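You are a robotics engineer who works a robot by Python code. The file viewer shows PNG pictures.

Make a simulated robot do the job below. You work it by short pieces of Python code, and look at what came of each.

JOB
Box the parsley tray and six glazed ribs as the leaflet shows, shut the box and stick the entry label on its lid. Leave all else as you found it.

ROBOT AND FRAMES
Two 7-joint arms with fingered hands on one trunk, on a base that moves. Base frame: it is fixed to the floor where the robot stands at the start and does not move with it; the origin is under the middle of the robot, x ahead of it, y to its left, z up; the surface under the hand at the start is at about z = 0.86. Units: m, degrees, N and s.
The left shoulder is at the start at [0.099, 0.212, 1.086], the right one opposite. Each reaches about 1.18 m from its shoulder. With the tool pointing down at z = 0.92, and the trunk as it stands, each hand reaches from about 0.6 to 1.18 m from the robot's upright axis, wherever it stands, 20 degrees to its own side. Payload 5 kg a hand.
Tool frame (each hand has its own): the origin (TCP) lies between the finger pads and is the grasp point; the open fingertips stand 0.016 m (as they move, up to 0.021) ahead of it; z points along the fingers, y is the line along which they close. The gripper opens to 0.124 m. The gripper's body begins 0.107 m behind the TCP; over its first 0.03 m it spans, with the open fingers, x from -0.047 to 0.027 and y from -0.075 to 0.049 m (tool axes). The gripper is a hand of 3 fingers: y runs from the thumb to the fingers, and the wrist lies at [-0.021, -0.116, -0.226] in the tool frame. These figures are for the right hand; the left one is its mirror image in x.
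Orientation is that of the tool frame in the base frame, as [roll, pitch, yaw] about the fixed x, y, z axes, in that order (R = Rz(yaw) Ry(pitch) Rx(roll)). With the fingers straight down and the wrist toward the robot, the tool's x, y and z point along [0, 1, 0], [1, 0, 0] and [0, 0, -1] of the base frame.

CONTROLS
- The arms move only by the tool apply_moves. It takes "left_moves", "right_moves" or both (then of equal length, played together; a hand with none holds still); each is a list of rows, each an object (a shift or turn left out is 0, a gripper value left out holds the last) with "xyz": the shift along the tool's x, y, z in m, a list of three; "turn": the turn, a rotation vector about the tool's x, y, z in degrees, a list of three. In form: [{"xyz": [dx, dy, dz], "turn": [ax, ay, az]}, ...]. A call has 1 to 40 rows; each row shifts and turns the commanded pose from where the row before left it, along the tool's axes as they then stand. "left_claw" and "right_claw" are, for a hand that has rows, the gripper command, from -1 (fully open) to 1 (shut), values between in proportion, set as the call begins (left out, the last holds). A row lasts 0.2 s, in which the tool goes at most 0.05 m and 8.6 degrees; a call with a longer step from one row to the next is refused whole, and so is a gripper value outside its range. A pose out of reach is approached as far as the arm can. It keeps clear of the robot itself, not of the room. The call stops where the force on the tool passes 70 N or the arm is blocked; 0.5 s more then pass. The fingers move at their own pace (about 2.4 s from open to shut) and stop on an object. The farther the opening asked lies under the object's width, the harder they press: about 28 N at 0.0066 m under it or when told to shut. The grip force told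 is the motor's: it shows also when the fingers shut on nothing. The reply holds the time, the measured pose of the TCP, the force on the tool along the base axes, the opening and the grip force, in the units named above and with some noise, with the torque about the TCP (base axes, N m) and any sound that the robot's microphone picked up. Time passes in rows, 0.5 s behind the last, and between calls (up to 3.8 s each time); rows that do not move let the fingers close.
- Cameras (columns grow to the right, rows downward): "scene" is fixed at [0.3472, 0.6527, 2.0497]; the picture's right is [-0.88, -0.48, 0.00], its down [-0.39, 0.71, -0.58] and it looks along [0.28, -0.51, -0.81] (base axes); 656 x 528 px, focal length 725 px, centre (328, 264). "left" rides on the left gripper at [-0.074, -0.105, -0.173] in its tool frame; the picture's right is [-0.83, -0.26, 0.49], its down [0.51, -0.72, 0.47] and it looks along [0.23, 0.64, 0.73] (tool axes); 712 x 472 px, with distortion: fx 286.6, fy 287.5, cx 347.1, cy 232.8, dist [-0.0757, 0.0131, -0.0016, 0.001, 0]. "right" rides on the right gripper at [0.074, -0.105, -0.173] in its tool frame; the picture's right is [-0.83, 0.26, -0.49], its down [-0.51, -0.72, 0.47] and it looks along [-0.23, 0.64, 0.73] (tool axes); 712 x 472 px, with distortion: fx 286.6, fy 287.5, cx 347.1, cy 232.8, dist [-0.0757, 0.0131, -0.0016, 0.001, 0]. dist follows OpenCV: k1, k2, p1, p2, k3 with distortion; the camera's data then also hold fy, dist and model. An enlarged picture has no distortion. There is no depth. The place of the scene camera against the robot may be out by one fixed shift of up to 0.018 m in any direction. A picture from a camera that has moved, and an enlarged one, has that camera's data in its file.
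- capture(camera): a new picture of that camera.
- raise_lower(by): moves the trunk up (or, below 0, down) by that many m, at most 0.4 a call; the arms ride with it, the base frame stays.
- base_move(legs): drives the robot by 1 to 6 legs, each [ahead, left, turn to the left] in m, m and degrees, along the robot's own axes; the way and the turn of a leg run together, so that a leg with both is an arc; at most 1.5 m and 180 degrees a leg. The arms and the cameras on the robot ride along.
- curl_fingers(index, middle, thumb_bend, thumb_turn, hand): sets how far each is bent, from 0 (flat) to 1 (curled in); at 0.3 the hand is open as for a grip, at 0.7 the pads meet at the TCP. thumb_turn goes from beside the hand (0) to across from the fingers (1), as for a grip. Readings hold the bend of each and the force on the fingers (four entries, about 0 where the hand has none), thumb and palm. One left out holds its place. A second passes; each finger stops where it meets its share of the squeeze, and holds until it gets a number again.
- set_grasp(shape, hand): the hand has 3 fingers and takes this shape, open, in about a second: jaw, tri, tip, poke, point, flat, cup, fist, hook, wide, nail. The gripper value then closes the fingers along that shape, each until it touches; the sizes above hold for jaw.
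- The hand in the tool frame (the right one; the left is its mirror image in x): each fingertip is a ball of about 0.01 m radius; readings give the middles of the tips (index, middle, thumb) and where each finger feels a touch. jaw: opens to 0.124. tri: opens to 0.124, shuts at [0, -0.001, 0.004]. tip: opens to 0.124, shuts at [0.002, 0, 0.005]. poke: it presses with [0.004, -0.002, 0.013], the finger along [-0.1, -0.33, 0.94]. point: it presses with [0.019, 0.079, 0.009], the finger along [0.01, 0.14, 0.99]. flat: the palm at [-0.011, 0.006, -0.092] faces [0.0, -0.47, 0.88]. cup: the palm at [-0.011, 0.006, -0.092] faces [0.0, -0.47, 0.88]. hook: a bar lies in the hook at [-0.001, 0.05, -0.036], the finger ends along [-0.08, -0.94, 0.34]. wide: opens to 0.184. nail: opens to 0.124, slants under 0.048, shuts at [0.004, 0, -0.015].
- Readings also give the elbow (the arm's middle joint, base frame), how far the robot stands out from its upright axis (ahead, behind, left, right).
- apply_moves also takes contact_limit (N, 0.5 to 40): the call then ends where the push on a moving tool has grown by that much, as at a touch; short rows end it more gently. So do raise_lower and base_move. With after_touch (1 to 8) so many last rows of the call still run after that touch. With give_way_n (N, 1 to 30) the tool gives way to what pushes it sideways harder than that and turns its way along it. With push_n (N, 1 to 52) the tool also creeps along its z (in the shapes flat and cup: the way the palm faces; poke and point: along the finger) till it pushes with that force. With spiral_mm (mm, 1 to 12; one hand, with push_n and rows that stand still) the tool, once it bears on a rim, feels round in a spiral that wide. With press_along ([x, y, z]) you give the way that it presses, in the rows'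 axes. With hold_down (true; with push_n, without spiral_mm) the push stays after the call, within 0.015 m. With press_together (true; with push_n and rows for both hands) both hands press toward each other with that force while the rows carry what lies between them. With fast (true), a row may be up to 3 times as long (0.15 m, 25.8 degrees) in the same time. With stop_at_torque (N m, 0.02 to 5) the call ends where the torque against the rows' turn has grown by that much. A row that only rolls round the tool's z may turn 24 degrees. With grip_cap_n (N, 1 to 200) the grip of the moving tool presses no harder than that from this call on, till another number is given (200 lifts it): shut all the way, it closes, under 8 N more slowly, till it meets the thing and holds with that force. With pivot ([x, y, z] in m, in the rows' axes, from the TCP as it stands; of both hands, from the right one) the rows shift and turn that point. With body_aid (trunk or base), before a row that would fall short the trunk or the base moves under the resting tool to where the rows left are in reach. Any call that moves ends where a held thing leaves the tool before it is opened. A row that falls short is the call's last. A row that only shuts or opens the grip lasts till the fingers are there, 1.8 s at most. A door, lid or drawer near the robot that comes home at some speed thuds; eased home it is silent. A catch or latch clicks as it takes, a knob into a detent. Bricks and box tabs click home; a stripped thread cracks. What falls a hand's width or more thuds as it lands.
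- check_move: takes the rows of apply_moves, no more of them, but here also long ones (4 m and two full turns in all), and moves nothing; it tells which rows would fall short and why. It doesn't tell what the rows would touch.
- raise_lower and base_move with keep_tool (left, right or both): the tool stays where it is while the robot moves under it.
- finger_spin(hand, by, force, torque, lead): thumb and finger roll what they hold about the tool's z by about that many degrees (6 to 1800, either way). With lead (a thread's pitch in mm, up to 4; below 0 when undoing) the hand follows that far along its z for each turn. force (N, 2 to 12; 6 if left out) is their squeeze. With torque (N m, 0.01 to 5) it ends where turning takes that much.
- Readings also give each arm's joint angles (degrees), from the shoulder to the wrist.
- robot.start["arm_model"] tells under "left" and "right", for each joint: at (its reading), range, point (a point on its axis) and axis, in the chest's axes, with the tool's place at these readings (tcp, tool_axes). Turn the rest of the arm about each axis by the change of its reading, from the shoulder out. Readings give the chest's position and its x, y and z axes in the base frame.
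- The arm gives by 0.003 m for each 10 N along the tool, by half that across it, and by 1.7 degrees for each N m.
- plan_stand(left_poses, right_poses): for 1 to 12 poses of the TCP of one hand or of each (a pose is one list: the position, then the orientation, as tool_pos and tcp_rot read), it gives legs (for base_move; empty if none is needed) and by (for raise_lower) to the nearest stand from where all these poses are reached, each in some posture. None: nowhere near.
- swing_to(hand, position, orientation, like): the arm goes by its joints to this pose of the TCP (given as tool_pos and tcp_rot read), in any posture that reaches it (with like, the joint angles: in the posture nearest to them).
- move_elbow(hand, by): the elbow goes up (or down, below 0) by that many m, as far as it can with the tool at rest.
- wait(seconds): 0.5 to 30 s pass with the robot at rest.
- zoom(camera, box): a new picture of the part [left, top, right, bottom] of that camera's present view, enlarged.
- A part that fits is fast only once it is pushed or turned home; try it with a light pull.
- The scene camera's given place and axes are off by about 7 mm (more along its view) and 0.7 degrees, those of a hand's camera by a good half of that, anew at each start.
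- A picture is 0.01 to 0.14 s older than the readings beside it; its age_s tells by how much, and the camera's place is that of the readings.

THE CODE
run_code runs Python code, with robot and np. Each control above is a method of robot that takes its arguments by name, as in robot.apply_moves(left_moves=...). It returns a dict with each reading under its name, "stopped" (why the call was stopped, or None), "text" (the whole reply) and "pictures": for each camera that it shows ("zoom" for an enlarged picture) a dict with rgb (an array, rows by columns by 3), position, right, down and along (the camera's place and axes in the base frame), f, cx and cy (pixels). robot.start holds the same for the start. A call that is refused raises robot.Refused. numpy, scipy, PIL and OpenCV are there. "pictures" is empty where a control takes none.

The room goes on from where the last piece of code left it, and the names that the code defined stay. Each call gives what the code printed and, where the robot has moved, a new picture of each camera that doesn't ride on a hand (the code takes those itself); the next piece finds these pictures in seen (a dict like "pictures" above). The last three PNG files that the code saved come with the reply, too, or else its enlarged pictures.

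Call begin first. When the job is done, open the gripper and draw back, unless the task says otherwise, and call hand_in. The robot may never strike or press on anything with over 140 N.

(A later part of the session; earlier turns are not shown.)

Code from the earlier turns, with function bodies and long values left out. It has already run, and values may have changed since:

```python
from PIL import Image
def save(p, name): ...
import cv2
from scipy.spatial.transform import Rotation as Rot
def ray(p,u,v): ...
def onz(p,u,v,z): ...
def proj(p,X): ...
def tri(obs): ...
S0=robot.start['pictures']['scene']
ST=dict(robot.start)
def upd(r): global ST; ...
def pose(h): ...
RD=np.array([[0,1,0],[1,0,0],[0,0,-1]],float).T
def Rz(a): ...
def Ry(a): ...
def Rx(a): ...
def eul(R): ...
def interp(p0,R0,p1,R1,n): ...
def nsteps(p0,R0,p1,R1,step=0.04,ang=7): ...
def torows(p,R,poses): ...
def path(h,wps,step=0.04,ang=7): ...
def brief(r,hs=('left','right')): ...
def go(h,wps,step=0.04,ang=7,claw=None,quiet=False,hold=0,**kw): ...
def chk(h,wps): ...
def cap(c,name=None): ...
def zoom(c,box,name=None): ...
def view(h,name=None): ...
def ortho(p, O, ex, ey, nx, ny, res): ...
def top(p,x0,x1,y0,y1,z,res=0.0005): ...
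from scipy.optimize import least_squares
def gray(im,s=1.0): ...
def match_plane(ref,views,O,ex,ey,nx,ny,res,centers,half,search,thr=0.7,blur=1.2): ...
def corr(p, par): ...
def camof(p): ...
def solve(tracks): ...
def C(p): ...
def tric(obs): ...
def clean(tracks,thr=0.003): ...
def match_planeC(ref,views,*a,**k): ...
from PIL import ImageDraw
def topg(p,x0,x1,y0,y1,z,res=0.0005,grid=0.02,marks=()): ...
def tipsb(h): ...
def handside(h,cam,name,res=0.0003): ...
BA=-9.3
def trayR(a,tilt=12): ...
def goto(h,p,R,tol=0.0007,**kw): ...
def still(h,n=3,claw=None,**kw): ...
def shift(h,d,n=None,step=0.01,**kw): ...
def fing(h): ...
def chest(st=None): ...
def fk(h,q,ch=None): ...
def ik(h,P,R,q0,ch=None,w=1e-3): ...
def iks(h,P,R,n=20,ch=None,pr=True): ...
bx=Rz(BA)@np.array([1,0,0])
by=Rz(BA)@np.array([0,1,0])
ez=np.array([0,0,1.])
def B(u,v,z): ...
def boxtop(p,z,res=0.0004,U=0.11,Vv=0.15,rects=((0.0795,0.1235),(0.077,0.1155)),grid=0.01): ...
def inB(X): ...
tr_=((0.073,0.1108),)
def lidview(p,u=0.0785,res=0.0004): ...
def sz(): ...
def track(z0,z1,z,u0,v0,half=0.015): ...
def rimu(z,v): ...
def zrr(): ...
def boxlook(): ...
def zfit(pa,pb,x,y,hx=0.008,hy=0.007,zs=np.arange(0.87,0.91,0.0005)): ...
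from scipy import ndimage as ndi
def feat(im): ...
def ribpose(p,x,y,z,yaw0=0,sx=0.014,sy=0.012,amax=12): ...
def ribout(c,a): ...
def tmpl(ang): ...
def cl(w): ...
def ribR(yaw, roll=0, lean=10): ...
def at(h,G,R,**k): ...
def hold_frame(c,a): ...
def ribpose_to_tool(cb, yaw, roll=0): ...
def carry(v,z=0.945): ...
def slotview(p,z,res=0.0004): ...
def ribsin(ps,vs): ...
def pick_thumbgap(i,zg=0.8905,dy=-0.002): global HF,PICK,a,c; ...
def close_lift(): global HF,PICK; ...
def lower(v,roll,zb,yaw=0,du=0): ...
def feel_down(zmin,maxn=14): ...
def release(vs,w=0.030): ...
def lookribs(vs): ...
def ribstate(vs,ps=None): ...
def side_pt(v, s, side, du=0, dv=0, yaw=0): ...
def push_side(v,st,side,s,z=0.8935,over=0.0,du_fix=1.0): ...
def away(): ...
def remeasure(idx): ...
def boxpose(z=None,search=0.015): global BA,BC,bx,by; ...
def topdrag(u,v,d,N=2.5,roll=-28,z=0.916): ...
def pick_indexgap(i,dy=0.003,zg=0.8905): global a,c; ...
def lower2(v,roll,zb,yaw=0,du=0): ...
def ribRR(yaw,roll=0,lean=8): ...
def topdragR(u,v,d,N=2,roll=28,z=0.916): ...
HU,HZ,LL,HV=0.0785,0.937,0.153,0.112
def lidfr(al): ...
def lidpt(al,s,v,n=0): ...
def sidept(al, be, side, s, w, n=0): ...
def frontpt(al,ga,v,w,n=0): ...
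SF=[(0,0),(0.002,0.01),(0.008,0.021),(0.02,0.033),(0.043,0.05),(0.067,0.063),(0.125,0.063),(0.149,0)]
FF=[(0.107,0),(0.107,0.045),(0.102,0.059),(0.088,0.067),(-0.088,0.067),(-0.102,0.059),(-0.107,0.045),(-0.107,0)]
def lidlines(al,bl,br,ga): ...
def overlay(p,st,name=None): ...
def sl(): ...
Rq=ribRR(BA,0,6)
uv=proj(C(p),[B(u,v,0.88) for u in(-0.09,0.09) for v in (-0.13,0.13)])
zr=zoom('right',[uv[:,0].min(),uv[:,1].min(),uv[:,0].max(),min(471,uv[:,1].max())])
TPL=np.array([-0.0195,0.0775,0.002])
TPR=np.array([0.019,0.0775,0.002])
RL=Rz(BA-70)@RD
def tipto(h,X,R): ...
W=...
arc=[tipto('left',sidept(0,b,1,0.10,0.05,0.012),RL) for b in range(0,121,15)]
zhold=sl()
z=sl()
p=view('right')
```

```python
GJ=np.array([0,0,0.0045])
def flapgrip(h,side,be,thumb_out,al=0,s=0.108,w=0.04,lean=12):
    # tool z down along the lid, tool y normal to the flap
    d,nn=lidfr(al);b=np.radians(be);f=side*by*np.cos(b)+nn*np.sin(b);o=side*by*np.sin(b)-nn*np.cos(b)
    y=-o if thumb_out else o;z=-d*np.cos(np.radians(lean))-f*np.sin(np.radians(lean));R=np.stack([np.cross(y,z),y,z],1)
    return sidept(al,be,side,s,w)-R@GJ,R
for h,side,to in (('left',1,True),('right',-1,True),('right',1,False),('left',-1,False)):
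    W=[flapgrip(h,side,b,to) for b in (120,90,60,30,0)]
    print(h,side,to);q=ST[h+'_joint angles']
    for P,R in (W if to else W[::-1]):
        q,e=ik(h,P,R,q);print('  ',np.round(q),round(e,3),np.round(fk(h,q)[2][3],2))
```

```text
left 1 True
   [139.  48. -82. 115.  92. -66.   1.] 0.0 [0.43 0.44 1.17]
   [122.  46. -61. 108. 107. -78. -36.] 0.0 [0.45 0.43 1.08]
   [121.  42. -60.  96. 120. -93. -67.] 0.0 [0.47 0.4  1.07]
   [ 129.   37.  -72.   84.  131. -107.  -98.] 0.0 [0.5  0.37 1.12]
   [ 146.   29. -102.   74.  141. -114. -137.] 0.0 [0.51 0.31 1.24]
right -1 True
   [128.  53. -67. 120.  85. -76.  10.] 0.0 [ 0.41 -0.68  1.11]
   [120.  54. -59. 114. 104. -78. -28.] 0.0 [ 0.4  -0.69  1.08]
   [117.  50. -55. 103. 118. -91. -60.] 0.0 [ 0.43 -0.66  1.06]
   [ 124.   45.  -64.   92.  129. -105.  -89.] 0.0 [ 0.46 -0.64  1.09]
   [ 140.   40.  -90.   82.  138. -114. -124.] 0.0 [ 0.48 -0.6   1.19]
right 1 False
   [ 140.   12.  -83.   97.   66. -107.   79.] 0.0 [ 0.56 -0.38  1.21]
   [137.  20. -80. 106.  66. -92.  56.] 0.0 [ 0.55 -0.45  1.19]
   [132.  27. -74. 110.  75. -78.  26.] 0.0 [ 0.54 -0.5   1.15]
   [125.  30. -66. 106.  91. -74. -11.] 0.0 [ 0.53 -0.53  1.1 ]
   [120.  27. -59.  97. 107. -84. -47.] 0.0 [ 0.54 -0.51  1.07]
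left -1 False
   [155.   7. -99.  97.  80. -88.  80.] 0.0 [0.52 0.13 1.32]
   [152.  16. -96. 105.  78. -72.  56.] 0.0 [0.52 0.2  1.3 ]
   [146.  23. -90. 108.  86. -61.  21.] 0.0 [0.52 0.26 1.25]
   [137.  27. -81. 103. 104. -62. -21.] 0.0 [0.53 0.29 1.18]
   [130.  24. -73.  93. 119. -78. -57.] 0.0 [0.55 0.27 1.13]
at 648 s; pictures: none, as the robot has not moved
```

```python
# rough sphere model of the shut jaw hand (right hand; mirror x for left)
HS=np.array([[0.008,0.011,0.005,0.011],[-0.016,0.011,0.005,0.011],[0.008,0.024,-0.010,0.012],[-0.016,0.024,-0.010,0.012],[0.009,0.040,-0.04,0.014],[-0.017,0.04,-0.04,0.014],
 [0.012,0.042,-0.095,0.016],[-0.02,0.042,-0.095,0.016],[0,-0.011,0.004,0.011],[0.002,-0.025,-0.018,0.014],[0.004,-0.04,-0.06,0.018],[0.005,-0.033,-0.1,0.024],[-0.005,0.0,-0.125,0.033],[-0.005,-0.05,-0.15,0.035],[-0.015,-0.085,-0.185,0.04],[-0.021,-0.116,-0.226,0.065],[0.074,-0.105,-0.173,0.022]])
def panelpts(al,bl,br,ga,which='LFlr'):
    P=[]
    if 'L' in which: P+=[lidpt(al,s,v) for s in np.linspace(0,LL,16) for v in np.linspace(-HV,HV,23)]
    if 'F' in which: P+=[frontpt(al,ga,v,w) for w in np.linspace(0,0.067,8) for v in np.linspace(-0.107,0.107,22)]
    for k,sd,b in (('l',1,bl),('r',-1,br)):
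        if k in which: P+=[sidept(al,b,sd,s,w*t) for s,w in SF for t in (0.33,0.66,1)]+[sidept(al,b,sd,s,0.063) for s in (0.08,0.095,0.11)]
    return np.array(P)
def clear(h,P,R,pts,q=None,HS_=None):
    S=(HS if HS_ is None else HS_).copy()
    if h=='left': S[:,0]*=-1
    Cn=P+S[:,:3]@R.T;rad=S[:,3]
    if q is not None:
        j=fk(h,q)[2];fa=np.array([j[5]+(j[3]-j[5])*t for t in (0.2,0.3,0.4,0.6,0.8,1.0)]);Cn=np.vstack([Cn,fa]);rad=np.concatenate([rad,[0.07,0.078,0.07,0.055,0.055,0.075]])
    D=np.linalg.norm(Cn[:,None]-pts[None],axis=2).min(1)-rad;i=int(np.argmin(D));return round(D[i],3),i
for lean in (25,35):
  for h,side,to in (('left',1,True),('right',-1,True)):
    print(h,lean);q=ST[h+'_joint angles']
    for b in (125,90,60,30,0):
        P,R=flapgrip(h,side,b,to,lean=lean,s=0.11,w=0.043);q,e=ik(h,P,R,q);print('  ',b,np.round(q),round(e,3),np.round(fk(h,q)[2][3],2),clear(h,P,R,panelpts(0,0,0,0,'LF'),q))
```

```text
left 25
   125 [139.  47. -82. 123.  75. -70.  12.] 0.0 [0.44 0.43 1.18] (np.float64(0.002), 5)
   90 [130.  53. -73. 116. 102. -64. -38.] 0.0 [0.41 0.47 1.12] (np.float64(0.018), 1)
   60 [122.  49. -63. 104. 121. -79. -75.] 0.0 [0.43 0.45 1.08] (np.float64(0.02), 1)
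   30 [ 125.   42.  -67.   89.  132.  -99. -105.] 0.0 [0.47 0.4  1.1 ] (np.float64(0.02), 1)
   0 [ 138.   34.  -88.   75.  141. -114. -138.] 0.0 [0.5  0.34 1.18] (np.float64(0.02), 1)
right 25
   125 [133.  51. -73. 127.  71. -80.  18.] 0.0 [ 0.42 -0.67  1.14] (np.float64(0.002), 5)
   90 [124.  59. -64. 122.  96. -68. -28.] 0.0 [ 0.37 -0.71  1.1 ] (np.float64(0.018), 1)
   60 [115.  56. -53. 111. 116. -80. -66.] 0.0 [ 0.39 -0.7   1.05] (np.float64(0.02), 1)
   30 [117.  50. -56.  97. 128. -98. -95.] 0.0 [ 0.43 -0.66  1.06] (np.float64(0.02), 1)
   0 [ 131.   44.  -76.   83.  138. -113. -126.] 0.0 [ 0.47 -0.62  1.13] (np.float64(0.02), 1)
left 35
   125 [142.  46. -85. 127.  65. -72.  15.] 0.0 [0.44 0.42 1.19] (np.float64(0.006), 3)
   90 [131.  56. -75. 122.  94. -57. -37.] 0.0 [0.39 0.48 1.13] (np.float64(0.019), 1)
   60 [116.  53. -57. 109. 118. -73. -80.] 0.0 [0.41 0.47 1.06] (np.float64(0.021), 1)
   30 [ 117.   45.  -58.   92.  131.  -95. -109.] 0.0 [0.46 0.42 1.06] (np.float64(0.021), 1)
   0 [ 132.   36.  -80.   75.  142. -114. -140.] 0.0 [0.5  0.36 1.14] (np.float64(0.021), 1)
right 35
   125 [135.  50. -77. 131.  62. -83.  20.] 0.0 [ 0.43 -0.66  1.15] (np.float64(0.006), 3)
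   90 [127.  62. -68. 128.  87. -61. -27.] 0.0 [ 0.35 -0.73  1.11] (np.float64(0.019), 1)
   60 [117.  63. -59. 116. 116. -67. -73.] 0.0 [ 0.35 -0.73  1.07] (np.float64(0.021), 1)
   30 [ 115.   55.  -55.  100.  131.  -90. -103.] 0.0 [ 0.4  -0.69  1.05] (np.float64(0.021), 1)
   0 [ 126.   46.  -71.   84.  141. -110. -131.] 0.0 [ 0.45 -0.64  1.11] (np.float64(0.021), 1)
at 648 s; pictures: none, as the robot has not moved
```

```python
upd(robot.set_grasp(shape='jaw',hand='left'))
FG=dict(lean=25,s=0.11,w=0.043)
def flap_approach(h,side,b0=0,lead=20):
    R=flapgrip(h,side,b0+lead,True,**FG)[1];G=sidept(0,b0,side,FG['s'],FG['w']);P=G-R@GJ
    W=[(B(0.03,side*0.30,1.14),flapgrip(h,side,80,True,**FG)[1]),(P-0.08*R[:,2]+side*0.03*by,R),(P-0.06*R[:,2],R),(P,R)]
    t=chk(h,W+[flapgrip(h,side,b,True,**FG) for b in range(b0+lead,125,20)]);print(t[:250])
    if 'every row' not in t: return False
    go(h,W[:2],claw=cl(0.036),quiet=True,step=0.03)
    goto(h,*W[2],step=0.02);print(ST[h+'_elbow'],ST[h+'_joint angles'])
    goto(h,*W[3],step=0.008,contact_limit=2.5);fing(h);print(inB(tipsb(h)));return True
flap_approach('left',1)
p=view('left');overlay(p,(0,0,0,0),'a.png');p=view('right');overlay(p,(0,0,0,0),'b.png');
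```

```text
every row is in reach
left fingertips at the last pose, as now bent (base frame): [[0.71, -0.112, 1.044], [0.729, -0.101, 1.054], [0.658, 0.016, 1.048]]
left pos [0.7236, 0.042, 1.1053] rot [-179.9, -24.7, -75.0] F [0.4, 0.5, -0.4] T [-0.02, -0.03, 0.04] w 0.0369 g 0.1
[0.4854, 0.3881, 1.1507] [135.8, 39.7, -74.8, 78.9, 139.7, -109.3, -115.5]
left pos [0.7298, 0.0174, 1.0503] rot [179.8, -25.1, -75.5] F [0.7, 1.0, 0.0] T [-0.02, 0.0, -0.01] w 0.0369 g 0.1
left jaw [0.59, 0.59, 0.58, 1.0] [[-0.0073, 0.0272, 0.0048], [0.0149, 0.0277, 0.0041], [0.0006, -0.0297, 0.0029]] w 0.0369 ff [0.1, 0.0, 0.0, 0.0, 0.0, 0.0] touch None
[[0.0509 0.1516 1.0429]
 [0.0571 0.1328 1.053 ]
 [0.1066 0.1648 1.0478]]
at 660 s; pictures: scene, a.png, b.png
```

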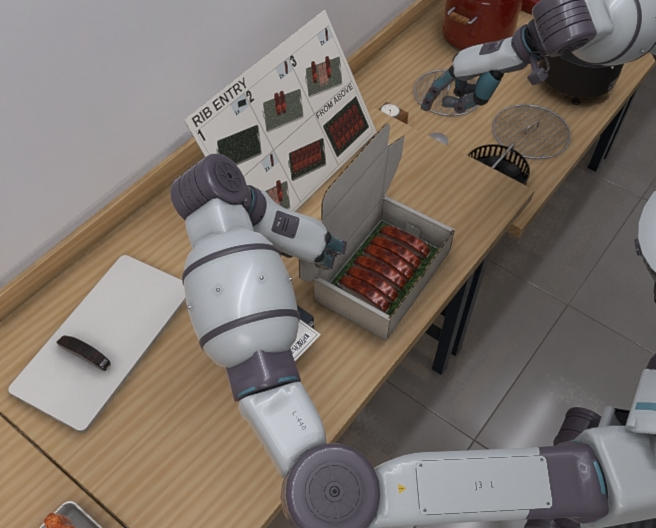

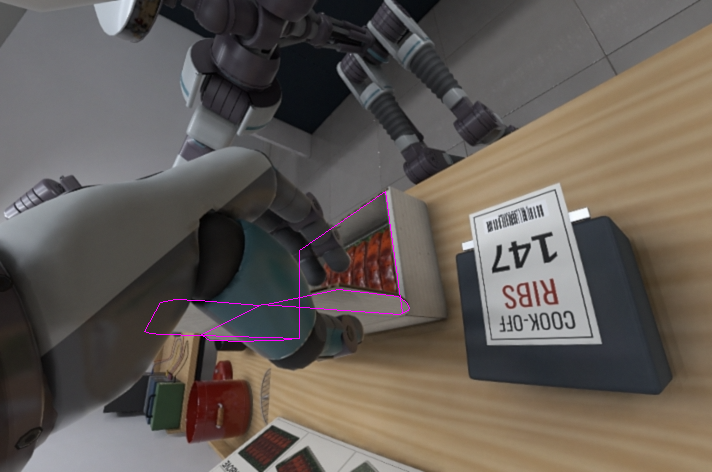

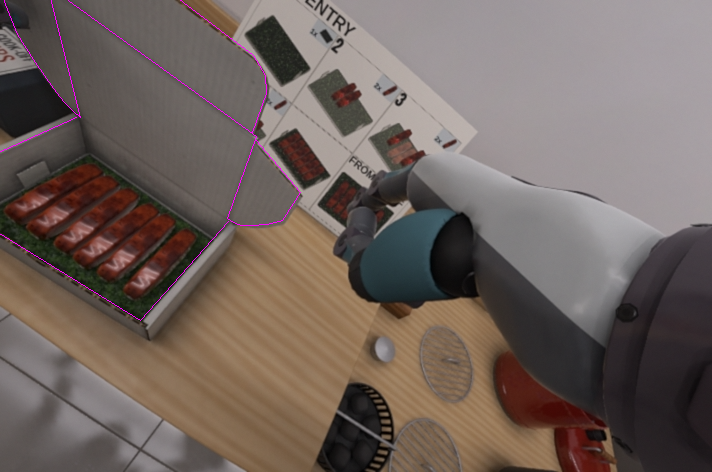

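```python
def flap_close(h,side,b0=0,lead=20,N=20):
    P1,R=flapgrip(h,side,b0+lead,True,**FG);P0=pose(h)[0]
    go(h,[(P0+(P1-P0)*0.35,R)],claw=cl(0.012),step=0.002,quiet=True,hold=1,grip_cap_n=N);fing(h)
    go(h,[(P0+(P1-P0)*0.75,R)],claw=cl(0.005),step=0.002,quiet=True,hold=1);fing(h)
    go(h,[(P1,R)],claw=1,step=0.002,hold=3);fing(h)
def flap_turn(h,side,bs):
    for b in bs:
        r=go(h,[flapgrip(h,side,b,True,**FG)],step=0.005,ang=3,quiet=True,hold=2)
        print(b,'ff',ST[h+'_finger forces'],'F',ST[h+'_force'],'T',ST[h+'_torque'],'w',ST[h+'_gripper_width'])
        if r['stopped']: break
flap_close('left',1)
flap_turn('left',1,[30,40])
z=sl();overlay(z,(0,40,0,0),'a.png');p=view('right');overlay(p,(0,40,0,0),'b.png');
```

```text
left jaw [0.67, 0.67, 0.65, 1.0] [[-0.0084, 0.0149, 0.0035], [0.0153, 0.0156, 0.0043], [-0.0005, -0.0164, 0.0026]] w 0.0168 ff [0.0, 0.1, 0.0, 0.0, 0.5, 0.0] touch [None, None, [-0.0029, -0.007, 0.0026]]
left jaw [0.71, 0.69, 0.67, 1.0] [[-0.008, 0.0077, 0.0022], [0.0146, 0.0131, 0.0042], [-0.0004, -0.0087, 0.0005]] w 0.0111 ff [6.1, 4.4, 0.0, 0.0, 10.8, 0.1] touch [[-0.0072, 0.0009, 0.0036], [0.0151, 0.0052, 0.0047], [-0.0024, -0.0015, 0.0014]]
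left pos [0.7142, 0.0162, 1.0512] rot [179.9, -25.1, -75.2] F [1.1, 1.9, 0.3] T [0.05, 0.02, -0.06] w 0.0075 g 19.9
left jaw [0.71, 0.7, 0.68, 1.0] [[-0.0092, 0.0067, 0.0025], [0.017, 0.0106, 0.0042], [-0.0006, -0.0097, 0.0015]] w 0.0075 ff [7.7, 5.5, 0.0, 0.0, 13.6, 0.0] touch [[-0.0079, -0.0005, 0.0031], [0.0174, 0.0043, 0.0037], [-0.0015, -0.0022, 0.0019]]
30 ff [7.6, 6.3, 0.0, 0.0, 14.1, 0.0] F [0.0, 0.8, -1.6] T [0.01, 0.02, -0.07] w 0.0071
40 ff [7.3, 6.9, 0.0, 0.0, 14.9, 0.0] F [0.3, 2.1, -0.5] T [0.02, 0.03, -0.13] w 0.0066
at 668 s; pictures: scene, a.png, b.png
```

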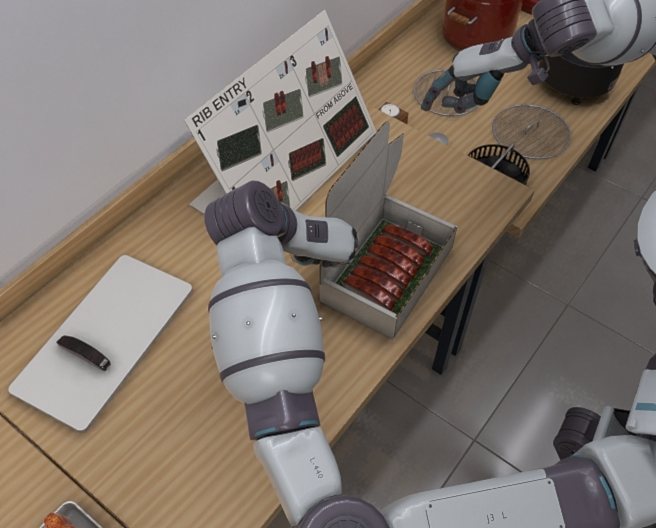

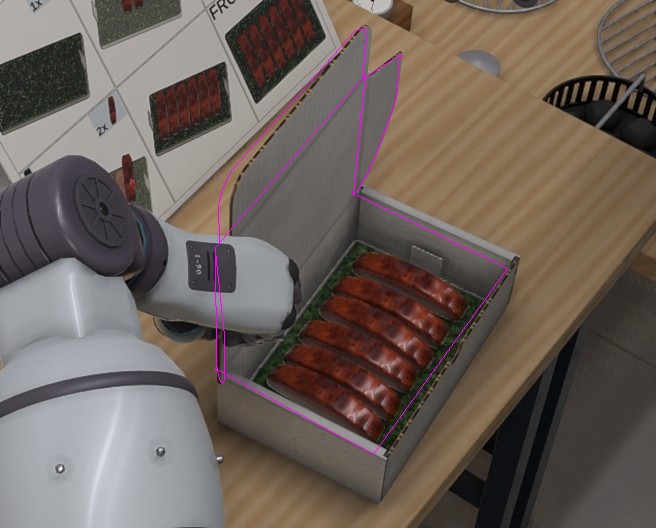

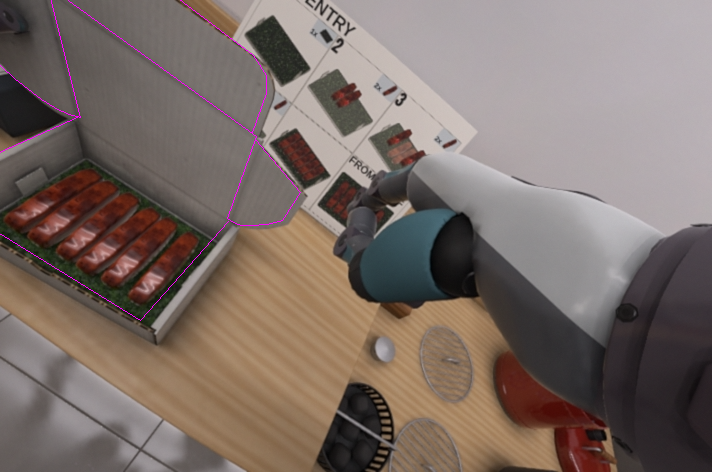

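```python
boxpose();boxpose()
def turn_about(h,X,axis,ang,n=None,**kw):
    P,R=pose(h);n=n or max(1,int(np.ceil(abs(ang)/2.5)));ps=[]
    for i in range(1,n+1):
        Q=Rot.from_rotvec(np.array(axis)*np.radians(ang*i/n)).as_matrix();ps.append((X+Q@(P-X),Q@R))
    r=upd(robot.apply_moves(**{h+'_moves':torows(P,R,ps)+[{'xyz':[0,0,0]}]*2},**kw))
    Tq=np.array(r[h+'_torque'])+np.cross(np.array(r[h+'_tool_pos'])-X,r[h+'_force'])
    print('ff',r[h+'_finger forces'],'F',r[h+'_force'],'T',r[h+'_torque'],'Taxis %.2f'%(Tq@axis),'w',r[h+'_gripper_width'],r['stopped'] or '')
    return r
def flapangle(h,side):
    P,R=pose(h);G=inB(P+R@GJ);return np.degrees(np.arctan2(HU-G[0],side*G[1]-HV)),np.hypot(HU-G[0],side*G[1]-HV)
print(flapangle('left',1))
for i in range(2):
    turn_about('left',B(HU,HV,1.0),ez,12);boxpose();print(flapangle('left',1))
b=flapangle('left',1)[0]
z=sl();overlay(z,(0,b,0,0),'a.png');p=view('right');overlay(p,(0,b,0,0),'b.png');
```

```text
0.87 -9.0 -9.6 | 0.93 -0.4 -9.4 | 0.64 -13.2 5.8 | 0.97 -0.4 -4.2 | BC [ 0.6327 -0.1378] BA -3.1596833268298936
0.87 -0.2 -0.0 | 0.92 -0.0 -0.0 | 0.63 -4.0 10.2 | 0.97 -0.0 -0.2 | BC [ 0.6326 -0.1378] BA -3.1475091847775047
(np.float64(24.71800264555404), np.float64(0.04172627003743805))
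ff [7.2, 7.3, 0.1, 0.0, 14.7, 0.1] F [0.1, 0.0, -0.1] T [0.02, 0.03, -0.12] Taxis -0.12 w 0.0067 
0.87 -0.0 -0.0 | 0.92 0.2 -0.0 | 0.59 -0.0 0.4 | 0.98 0.2 -0.2 | BC [ 0.6327 -0.1379] BA -3.1353350427251385
(np.float64(36.779351354205595), np.float64(0.04265253483930224))
ff [7.4, 6.5, 0.0, 0.0, 14.2, 0.1] F [-0.1, 0.4, -1.1] T [0.02, -0.01, -0.08] Taxis -0.09 w 0.0066 
0.86 -1.2 -0.2 | 0.92 -0.0 -0.2 | 0.4 1.8 15.0 | 0.96 -0.0 0.2 | BC [ 0.6322 -0.1378] BA -2.890828698705664
(np.float64(47.451758194679506), np.float64(0.04084394813325622))
at 671 s; pictures: scene, a.png, b.png
```

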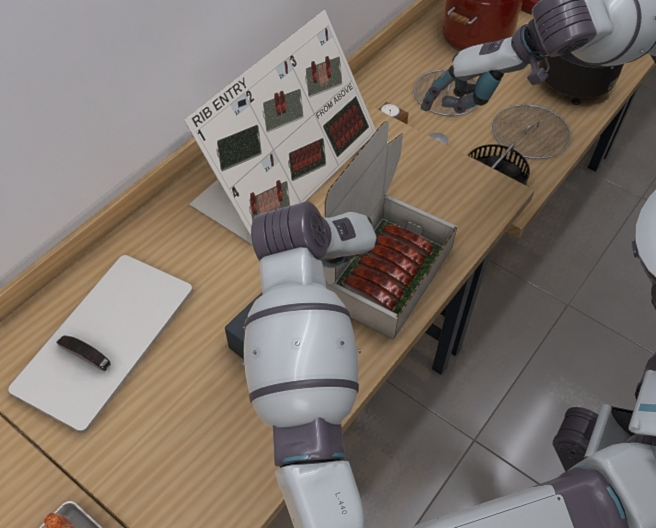

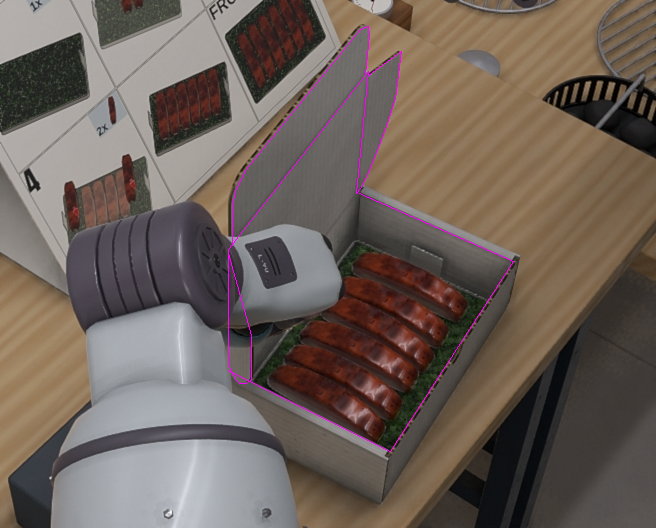

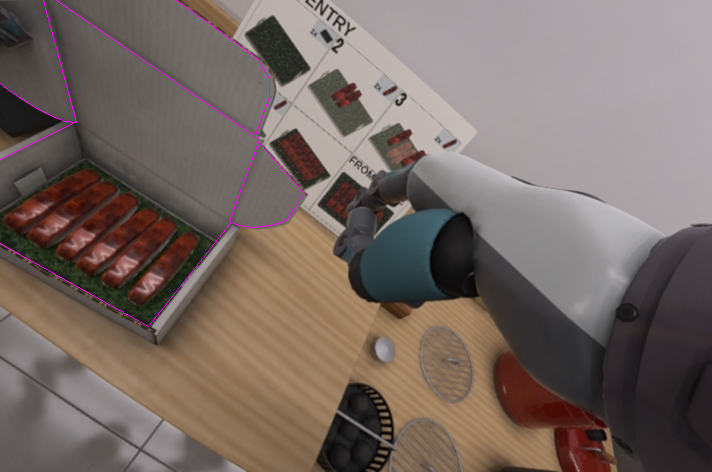

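```python
for i in range(4):
    turn_about('left',B(HU,HV,1.0),ez,12.4);print(flapangle('left',1))
z=sl();overlay(z,(0,flapangle('left',1)[0],0,0),'c.png')
for i in range(3):
    turn_about('left',B(HU,HV,1.0),ez,-6);print(flapangle('left',1))
P,R=pose('left')
still('left',5,claw=cl(0.022));fing('left')
go('left',[(P-0.07*R[:,2],R)],step=0.012,quiet=True)
go('left',[(B(0.0,0.30,1.14),Rz(BA-80)@RD)],quiet=True)
boxpose()
z=sl();overlay(z,(0,78,0,0),'a.png');p=view('left');overlay(p,(0,78,0,0),'b.png');
```

```text
ff [7.8, 7.1, 0.0, 0.1, 14.9, 0.0] F [0.6, 0.2, 1.6] T [0.01, 0.01, -0.12] Taxis -0.14 w 0.0062 
(np.float64(61.86560844509819), np.float64(0.041062416386308684))
ff [7.8, 7.7, 0.0, 0.0, 15.4, 0.1] F [-0.3, 1.4, 1.8] T [0.0, -0.03, -0.07] Taxis -0.12 w 0.0054 
(np.float64(73.93686559327675), np.float64(0.04092490524902119))
ff [8.5, 8.5, 0.1, 0.0, 15.8, 0.0] F [-1.7, -1.4, 0.2] T [0.03, 0.03, -0.14] Taxis -0.08 w 0.0052 
(np.float64(88.18429486275002), np.float64(0.03994520742446417))
ff [8.1, 9.9, 0.1, 0.1, 15.9, 0.0] F [-1.2, -2.2, 1.4] T [0.0, -0.03, -0.19] Taxis -0.10 w 0.0052 
(np.float64(100.01317928463398), np.float64(0.040297074249641664))
ff [8.4, 9.1, 0.0, 0.0, 15.9, 0.0] F [-1.9, -1.5, 2.4] T [0.05, 0.0, -0.15] Taxis -0.09 w 0.0052 
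(np.float64(93.56967221393887), np.float64(0.04011696516424099))
ff [9.1, 7.7, 0.1, 0.1, 15.4, 0.0] F [-0.7, -1.4, 2.4] T [-0.01, -0.05, -0.11] Taxis -0.05 w 0.0048 
(np.float64(85.8898147532899), np.float64(0.0419046314694843))
ff [9.3, 7.6, 0.0, 0.0, 15.6, 0.0] F [-1.1, -1.5, 3.2] T [0.01, 0.03, -0.08] Taxis -0.01 w 0.0044 
(np.float64(81.75454416195714), np.float64(0.04093736126199844))
left jaw [0.63, 0.63, 0.63, 1.0] [[-0.0097, 0.0213, 0.0051], [0.0153, 0.0205, 0.0043], [-0.0002, -0.0223, 0.0039]] w 0.0216 ff [0.0, 0.0, 0.0, 0.0, 0.6, 0.0] touch [None, None, [-0.0028, -0.0119, 0.0019]]
0.87 -1.8 -0.2 | 0.9 1.4 -0.4 | 0.7 -12.4 1.2 | 0.94 1.6 1.4 | BC [ 0.6321 -0.1372] BA -2.1549150560846817
at 686 s; pictures: scene, c.png, a.png, b.png
```

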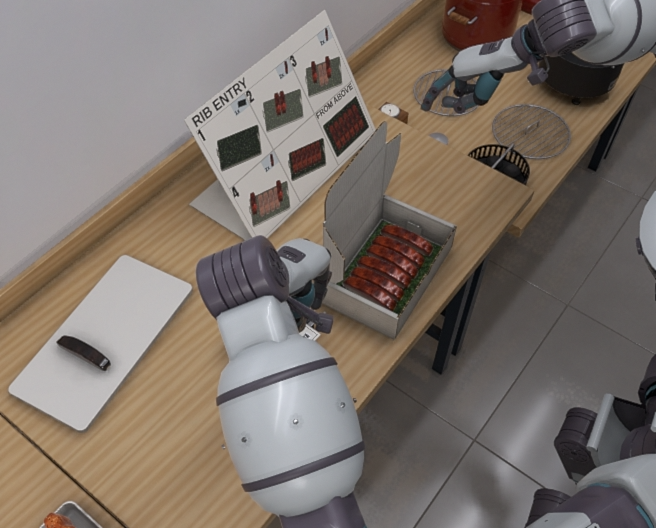

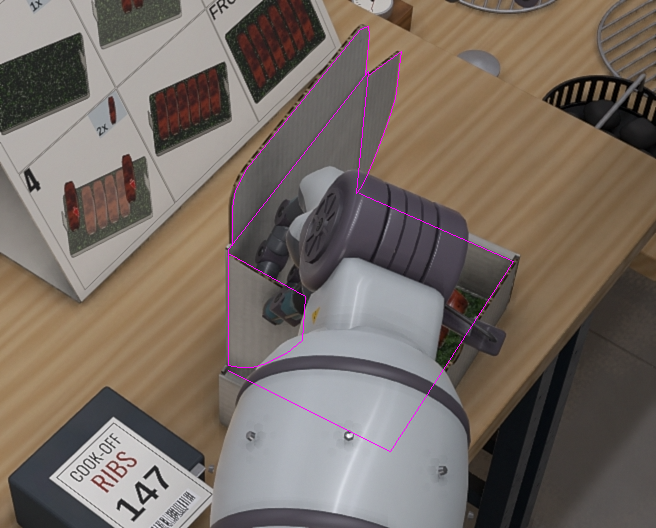

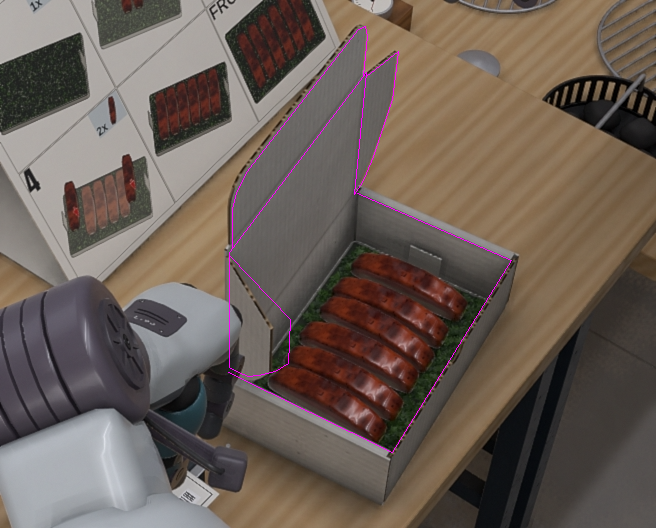

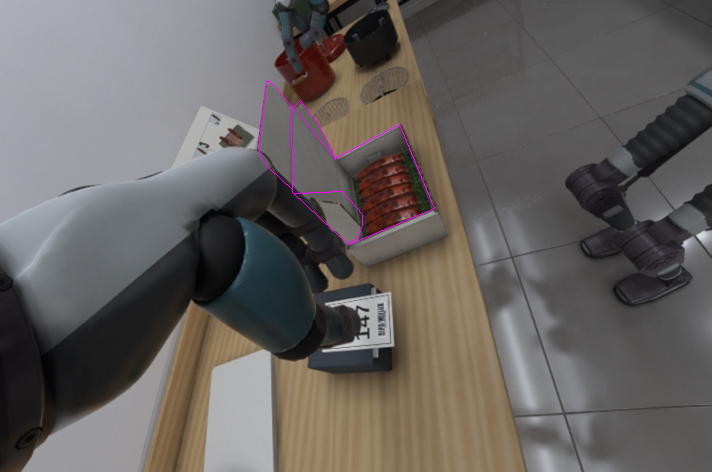

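```python
def edgefit(p,fn,angs,sig=1.0):
    g=gray(p['rgb'],sig);gx=cv2.Sobel(g,cv2.CV_32F,1,0);gy=cv2.Sobel(g,cv2.CV_32F,0,1);sc_=[]
    for a_ in angs:
        L=np.array(fn(a_));pts=np.vstack([np.linspace(L[i],L[i+1],12,endpoint=False) for i in range(len(L)-1)]+[L[-1:]])
        uv=proj(C(p),pts);t=np.gradient(uv,axis=0);t/=np.linalg.norm(t,axis=1)[:,None]+1e-9
        s=lambda im:ndi.map_coordinates(im,[uv[:,1],uv[:,0]],order=1)
        sc_.append(np.mean(np.minimum(np.abs(-t[:,1]*s(gx)+t[:,0]*s(gy)),60)))
    sc_=np.array(sc_);i=int(np.argmax(sc_));return angs[i],round(float(sc_[i]),1)
def bycorner(p,uv,fn,angs):
    e=[np.linalg.norm(proj(C(p),fn(a_))[0]-uv) for a_ in angs];i=int(np.argmin(e));return angs[i],round(e[i],1)
AN=np.arange(0,125,0.5)
print(bycorner(z,(272,326),lambda b:sidept(0,b,1,0.125,0.063),AN),edgefit(z,lambda b:[sidept(0,b,1,s,w) for s,w in SF[3:]],AN[60:]))
upd(robot.wait(seconds=10))
z=sl();bl=edgefit(z,lambda b:[sidept(0,b,1,s,w) for s,w in SF[3:]],AN[60:]);print(bl);overlay(z,(0,bl[0],0,0),'a.png');
```

```text
(np.float64(63.0), np.float64(4.8)) (np.float64(33.5), 42.9)
(np.float64(33.5), 42.3)
at 696 s; pictures: scene, a.png
```

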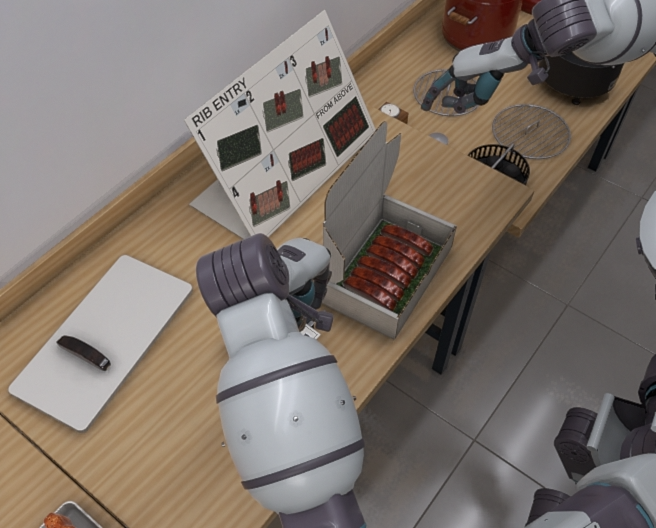

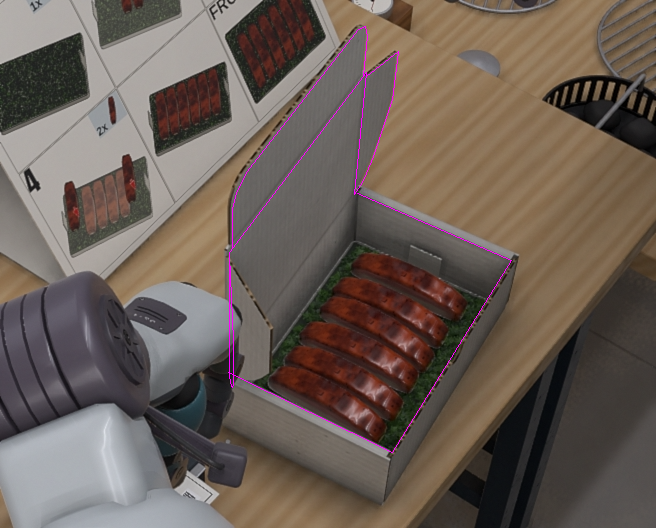

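```python
for lean in (25,35,45):
    for w in (0.043,0.05):
        P,R=flapgrip('left',1,123,True,lean=lean,s=0.105,w=w);R2=flapgrip('left',1,128,True,lean=lean)[1]
        q,e=ik('left',P,R2,[139,47,-82,123,75,-70,12]);print(lean,w,clear('left',P,R2,panelpts(0,0,0,0,'LF'),q),np.round(q),round(e,3))
p=view('left');print(inB(C(p)['position']))
uv=proj(C(p),[B(u,v,z_) for u in(0,0.09) for v in (0.09,0.16) for z_ in (0.92,1.1)]);zl=zoom('left',[uv[:,0].min(),uv[:,1].min(),uv[:,0].max(),uv[:,1].max()]);zl['cam']='left'
overlay(zl,(0,63,0,0),'a.png')
zz=zoom('scene',[305,210,375,300]);zz['cam']='scene';overlay(zz,(0,63,0,0),'b.png');
```

```text
25 0.043 (np.float64(0.0), 5) [141.  46. -82. 125.  72. -74.  21.] 0.0
25 0.05 (np.float64(0.006), 5) [141.  45. -82. 125.  72. -75.  22.] 0.0
35 0.043 (np.float64(0.006), 3) [142.  44. -84. 129.  63. -78.  23.] 0.0
35 0.05 (np.float64(0.012), 3) [142.  44. -84. 129.  63. -79.  23.] 0.0
45 0.043 (np.float64(0.009), 3) [142.  42. -87. 132.  53. -83.  23.] 0.0
45 0.05 (np.float64(0.015), 3) [142.  41. -87. 133.  53. -84.  24.] 0.0
[-0.0929  0.3912  1.3102]
at 696 s; pictures: a.png, b.png
```

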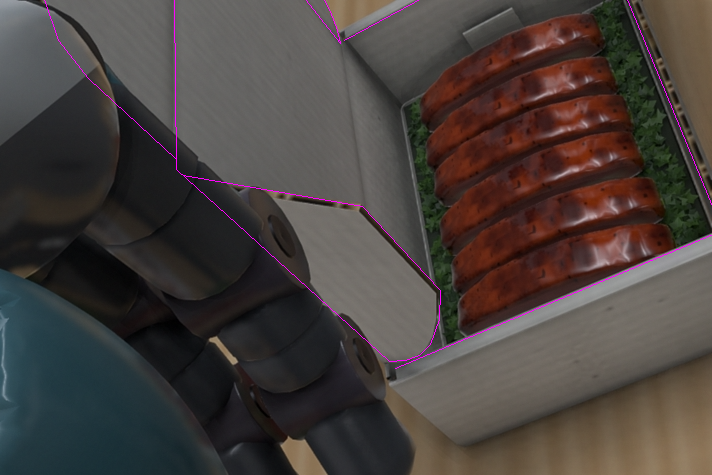

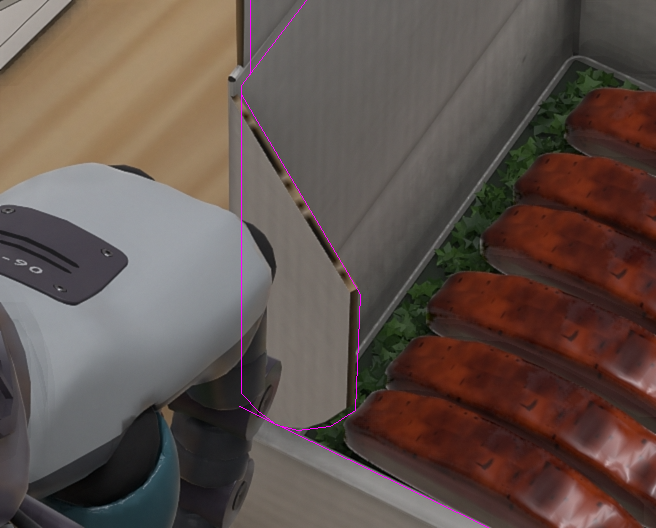

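```python
HVc,HUc=0.113,0.0795
def flap_regrip(h,side,b0,lean=35,s=0.105,w=0.047,lead=0,N=20):
    R=flapgrip(h,side,b0+lead,True,lean=lean)[1];P=sidept(0,b0,side,s,w,0.0005)-R@GJ
    go(h,[(P-0.08*R[:,2]+0.01*ez,R)],claw=cl(0.03),quiet=True,step=0.03)
    goto(h,P-0.05*R[:,2],R,step=0.02)
    goto(h,P,R,step=0.008,contact_limit=2.5);fing(h)
    if ST['stopped']: return False
    still(h,2,claw=cl(0.008),grip_cap_n=N);still(h,4,claw=1);fing(h);print(flapangle(h,side));return True
def flap_let(h,side):
    P,R=pose(h)
    still(h,4,claw=cl(0.024));fing(h)
    go(h,[(P-0.07*R[:,2],R)],step=0.012,quiet=True)
    go(h,[(B(-0.03,side*0.36,1.14),Rz(BA-side*70)@RD)],quiet=True)
if flap_regrip('left',1,63):
    for i in range(5):
        a_=min(12,120-flapangle('left',1)[0])
        turn_about('left',B(HUc,HVc,1.0),ez,a_);print(flapangle('left',1))
z=sl();overlay(z,(0,flapangle('left',1)[0],0,0),'c.png');p=view('left');overlay(p,(0,flapangle('left',1)[0],0,0),'b.png');
```

```text
left pos [0.6474, 0.0098, 1.0865] rot [-179.8, -34.9, -29.3] F [0.0, -0.1, -0.2] T [-0.01, -0.01, 0.02] w 0.028 g 0.1
left pos [0.6698, -0.0032, 1.0439] rot [-179.7, -35.1, -29.3] F [-0.1, -0.1, 0.3] T [0.0, 0.03, -0.03] w 0.028 g 0.0
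left jaw [0.6, 0.61, 0.61, 1.0] [[-0.0091, 0.0245, 0.0048], [0.0165, 0.0241, 0.0052], [-0.0002, -0.0257, 0.0039]] w 0.028 ff [0.0, 0.0, 0.0, 0.1, 0.1, 0.1] touch None
left jaw [0.7, 0.7, 0.7, 1.0] [[-0.009, 0.0081, 0.005], [0.015, 0.0077, 0.0043], [-0.0001, -0.0107, 0.0037]] w 0.0 ff [11.8, 5.4, 0.1, 0.1, 17.3, 0.0] touch [[-0.0094, 0.001, 0.0053], [0.0144, 0.0008, 0.004], [0.0003, -0.0019, 0.0028]]
(np.float64(62.93119557705039), np.float64(0.048669946728931136))
ff [11.9, 5.2, 0.1, 0.1, 17.3, 0.1] F [0.0, 0.4, 0.0] T [-0.03, 0.07, -0.04] Taxis -0.06 w 0.0 
(np.float64(73.41290286657288), np.float64(0.046824149924655334))
ff [12.1, 4.9, 0.0, 0.0, 18.0, 0.0] F [0.3, 0.7, -0.4] T [-0.02, 0.02, 0.0] Taxis -0.04 w 0.0 
(np.float64(85.79020682914718), np.float64(0.047443258649293815))
ff [12.0, 5.2, 0.0, 0.0, 18.5, 0.1] F [-1.1, 0.6, 0.5] T [-0.03, 0.03, -0.02] Taxis -0.06 w 0.0 
(np.float64(99.27150204695602), np.float64(0.04823544432385257))
ff [11.5, 6.2, 0.1, 0.1, 18.4, 0.0] F [-0.1, 1.3, -0.5] T [-0.03, 0.04, -0.06] Taxis -0.13 w 0.0 
(np.float64(110.57403795141387), np.float64(0.048567545499941085))
ff [11.3, 6.5, 0.0, 0.0, 18.6, 0.0] F [-1.2, 0.9, 0.2] T [-0.01, 0.02, -0.06] Taxis -0.13 w 0.0 
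(np.float64(120.26761654362376), np.float64(0.04687800627599176))
at 715 s; pictures: scene, c.png, b.png
```

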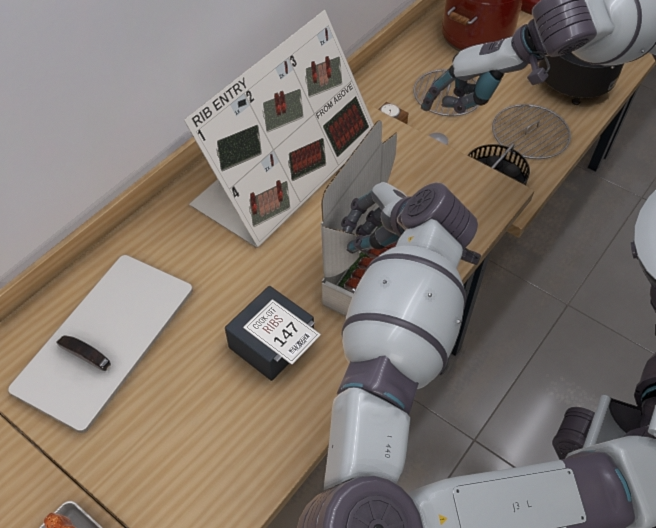

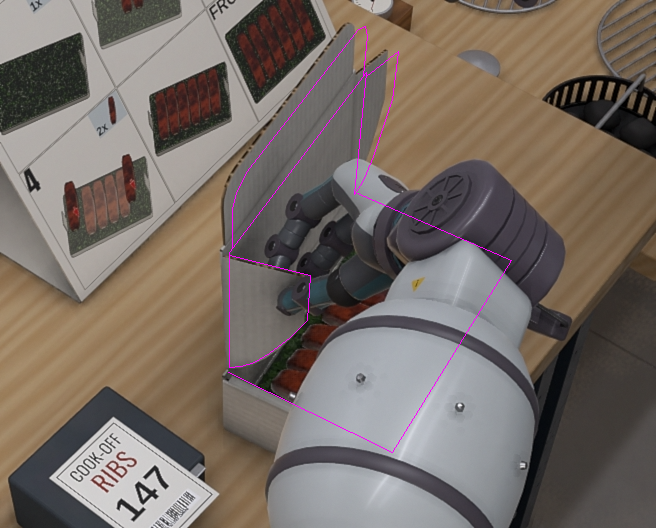

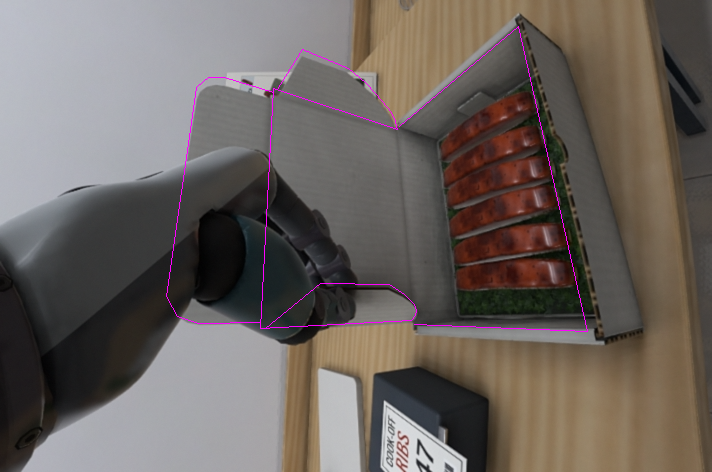

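```python
turn_about('left',B(HUc,HVc,1.0),ez,-32);print(flapangle('left',1))
flap_let('left',1)
boxpose()
def flapzoom(side,b,name):
    uv=proj(C(S0),[sidept(0,b_,side,s,w) for b_ in (50,100) for s in (-0.02,0.165) for w in (-0.02,0.075)])
    zz=zoom('scene',[uv[:,0].min(),uv[:,1].min(),uv[:,0].max(),uv[:,1].max()]);zz['cam']='scene'
    overlay(zz,(0,b if side>0 else 0,b if side<0 else 0,0),name);return zz
zz=flapzoom(1,85,'a.png');p=view('left');overlay(p,(0,85,0,0),'b.png');
```

```text
ff [12.6, 5.3, 0.1, 0.0, 18.8, 0.1] F [-1.1, 0.8, 2.1] T [0.02, 0.02, 0.03] Taxis -0.01 w 0.0 
(np.float64(89.80668357364316), np.float64(0.04737746643379032))
left jaw [0.63, 0.62, 0.62, 1.0] [[-0.008, 0.0214, 0.005], [0.015, 0.0227, 0.0054], [0.0003, -0.023, 0.0041]] w 0.0249 ff [0.0, 0.0, 0.0, 0.1, 0.0, 0.0] touch None
0.88 -6.2 -1.2 | 0.9 -0.2 -1.2 | 0.71 -5.8 2.4 | 0.89 -0.2 2.4 | BC [ 0.6289 -0.1364] BA -0.7609605898298587
at 724 s; pictures: scene, a.png, b.png
```

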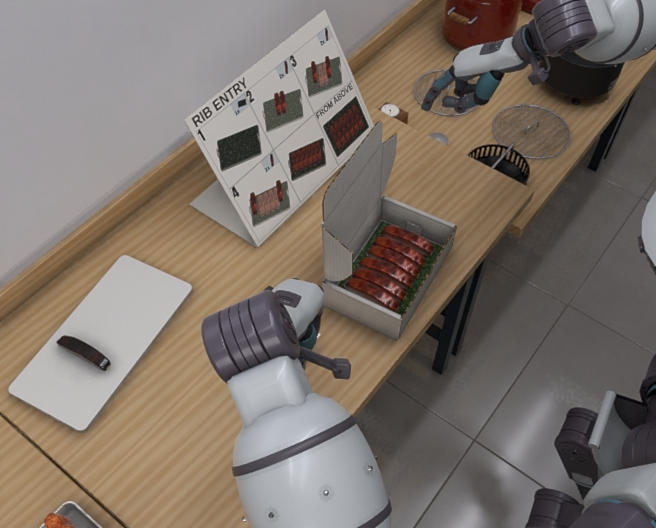

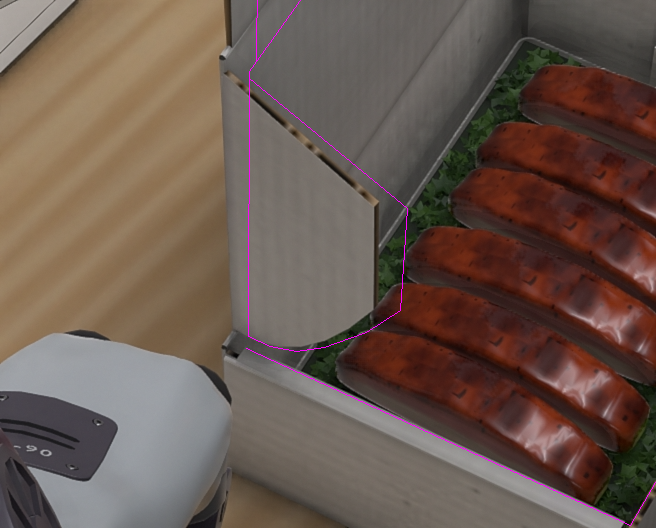

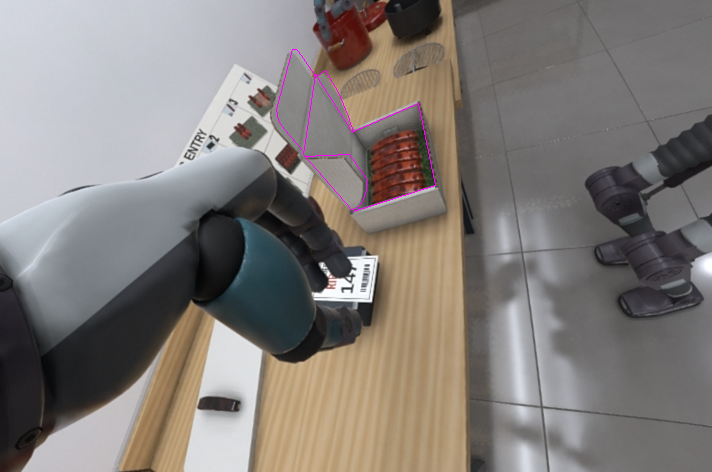

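```python
def planeview(side,zc=1.04,name='b.png',st=None):
    h='left' if side>0 else 'right'
    go(h,[(B(-0.075,side*0.189,zc),Rz(BA)@RD)],quiet=True,hold=2)
    p=view(h);print('cam',inB(C(p)['position']))
    uv=proj(C(p),[B(u,side*v,z_) for u in(0,0.09) for v in (0.09,0.14) for z_ in (0.92,1.1)])
    zl=zoom(h,[max(0,uv[:,0].min()),max(0,uv[:,1].min()),uv[:,0].max(),uv[:,1].max()]);zl['cam']=h
    if st: overlay(zl,st,name)
    return zl
def fitlid(obs,side):
    def res(x): return np.concatenate([proj(C(p),sidept(x[0],x[1],side,s,w,n))[0]-uv for p,(s,w,n),uv in obs])
    s_=least_squares(res,[0,80]);return s_.x,np.round(s_.fun,1)
print(fitlid([(zz,(0.149,0,0),(235,70)),(zz,(0.125,0.063,0),(379,202)),(zz,(0.067,0.063,0),(377,303))],1))
zl=planeview(1,st=(-2.5,80,0,0));save(zl,'c.png')
```

```text
(array([-3.1869, 80.742 ]), array([-7.7, -0.1,  1.4,  1.4,  6.4,  6. ]))
cam [-0.18    0.1107  1.2064]
at 727 s; pictures: scene, b.png, c.png
```

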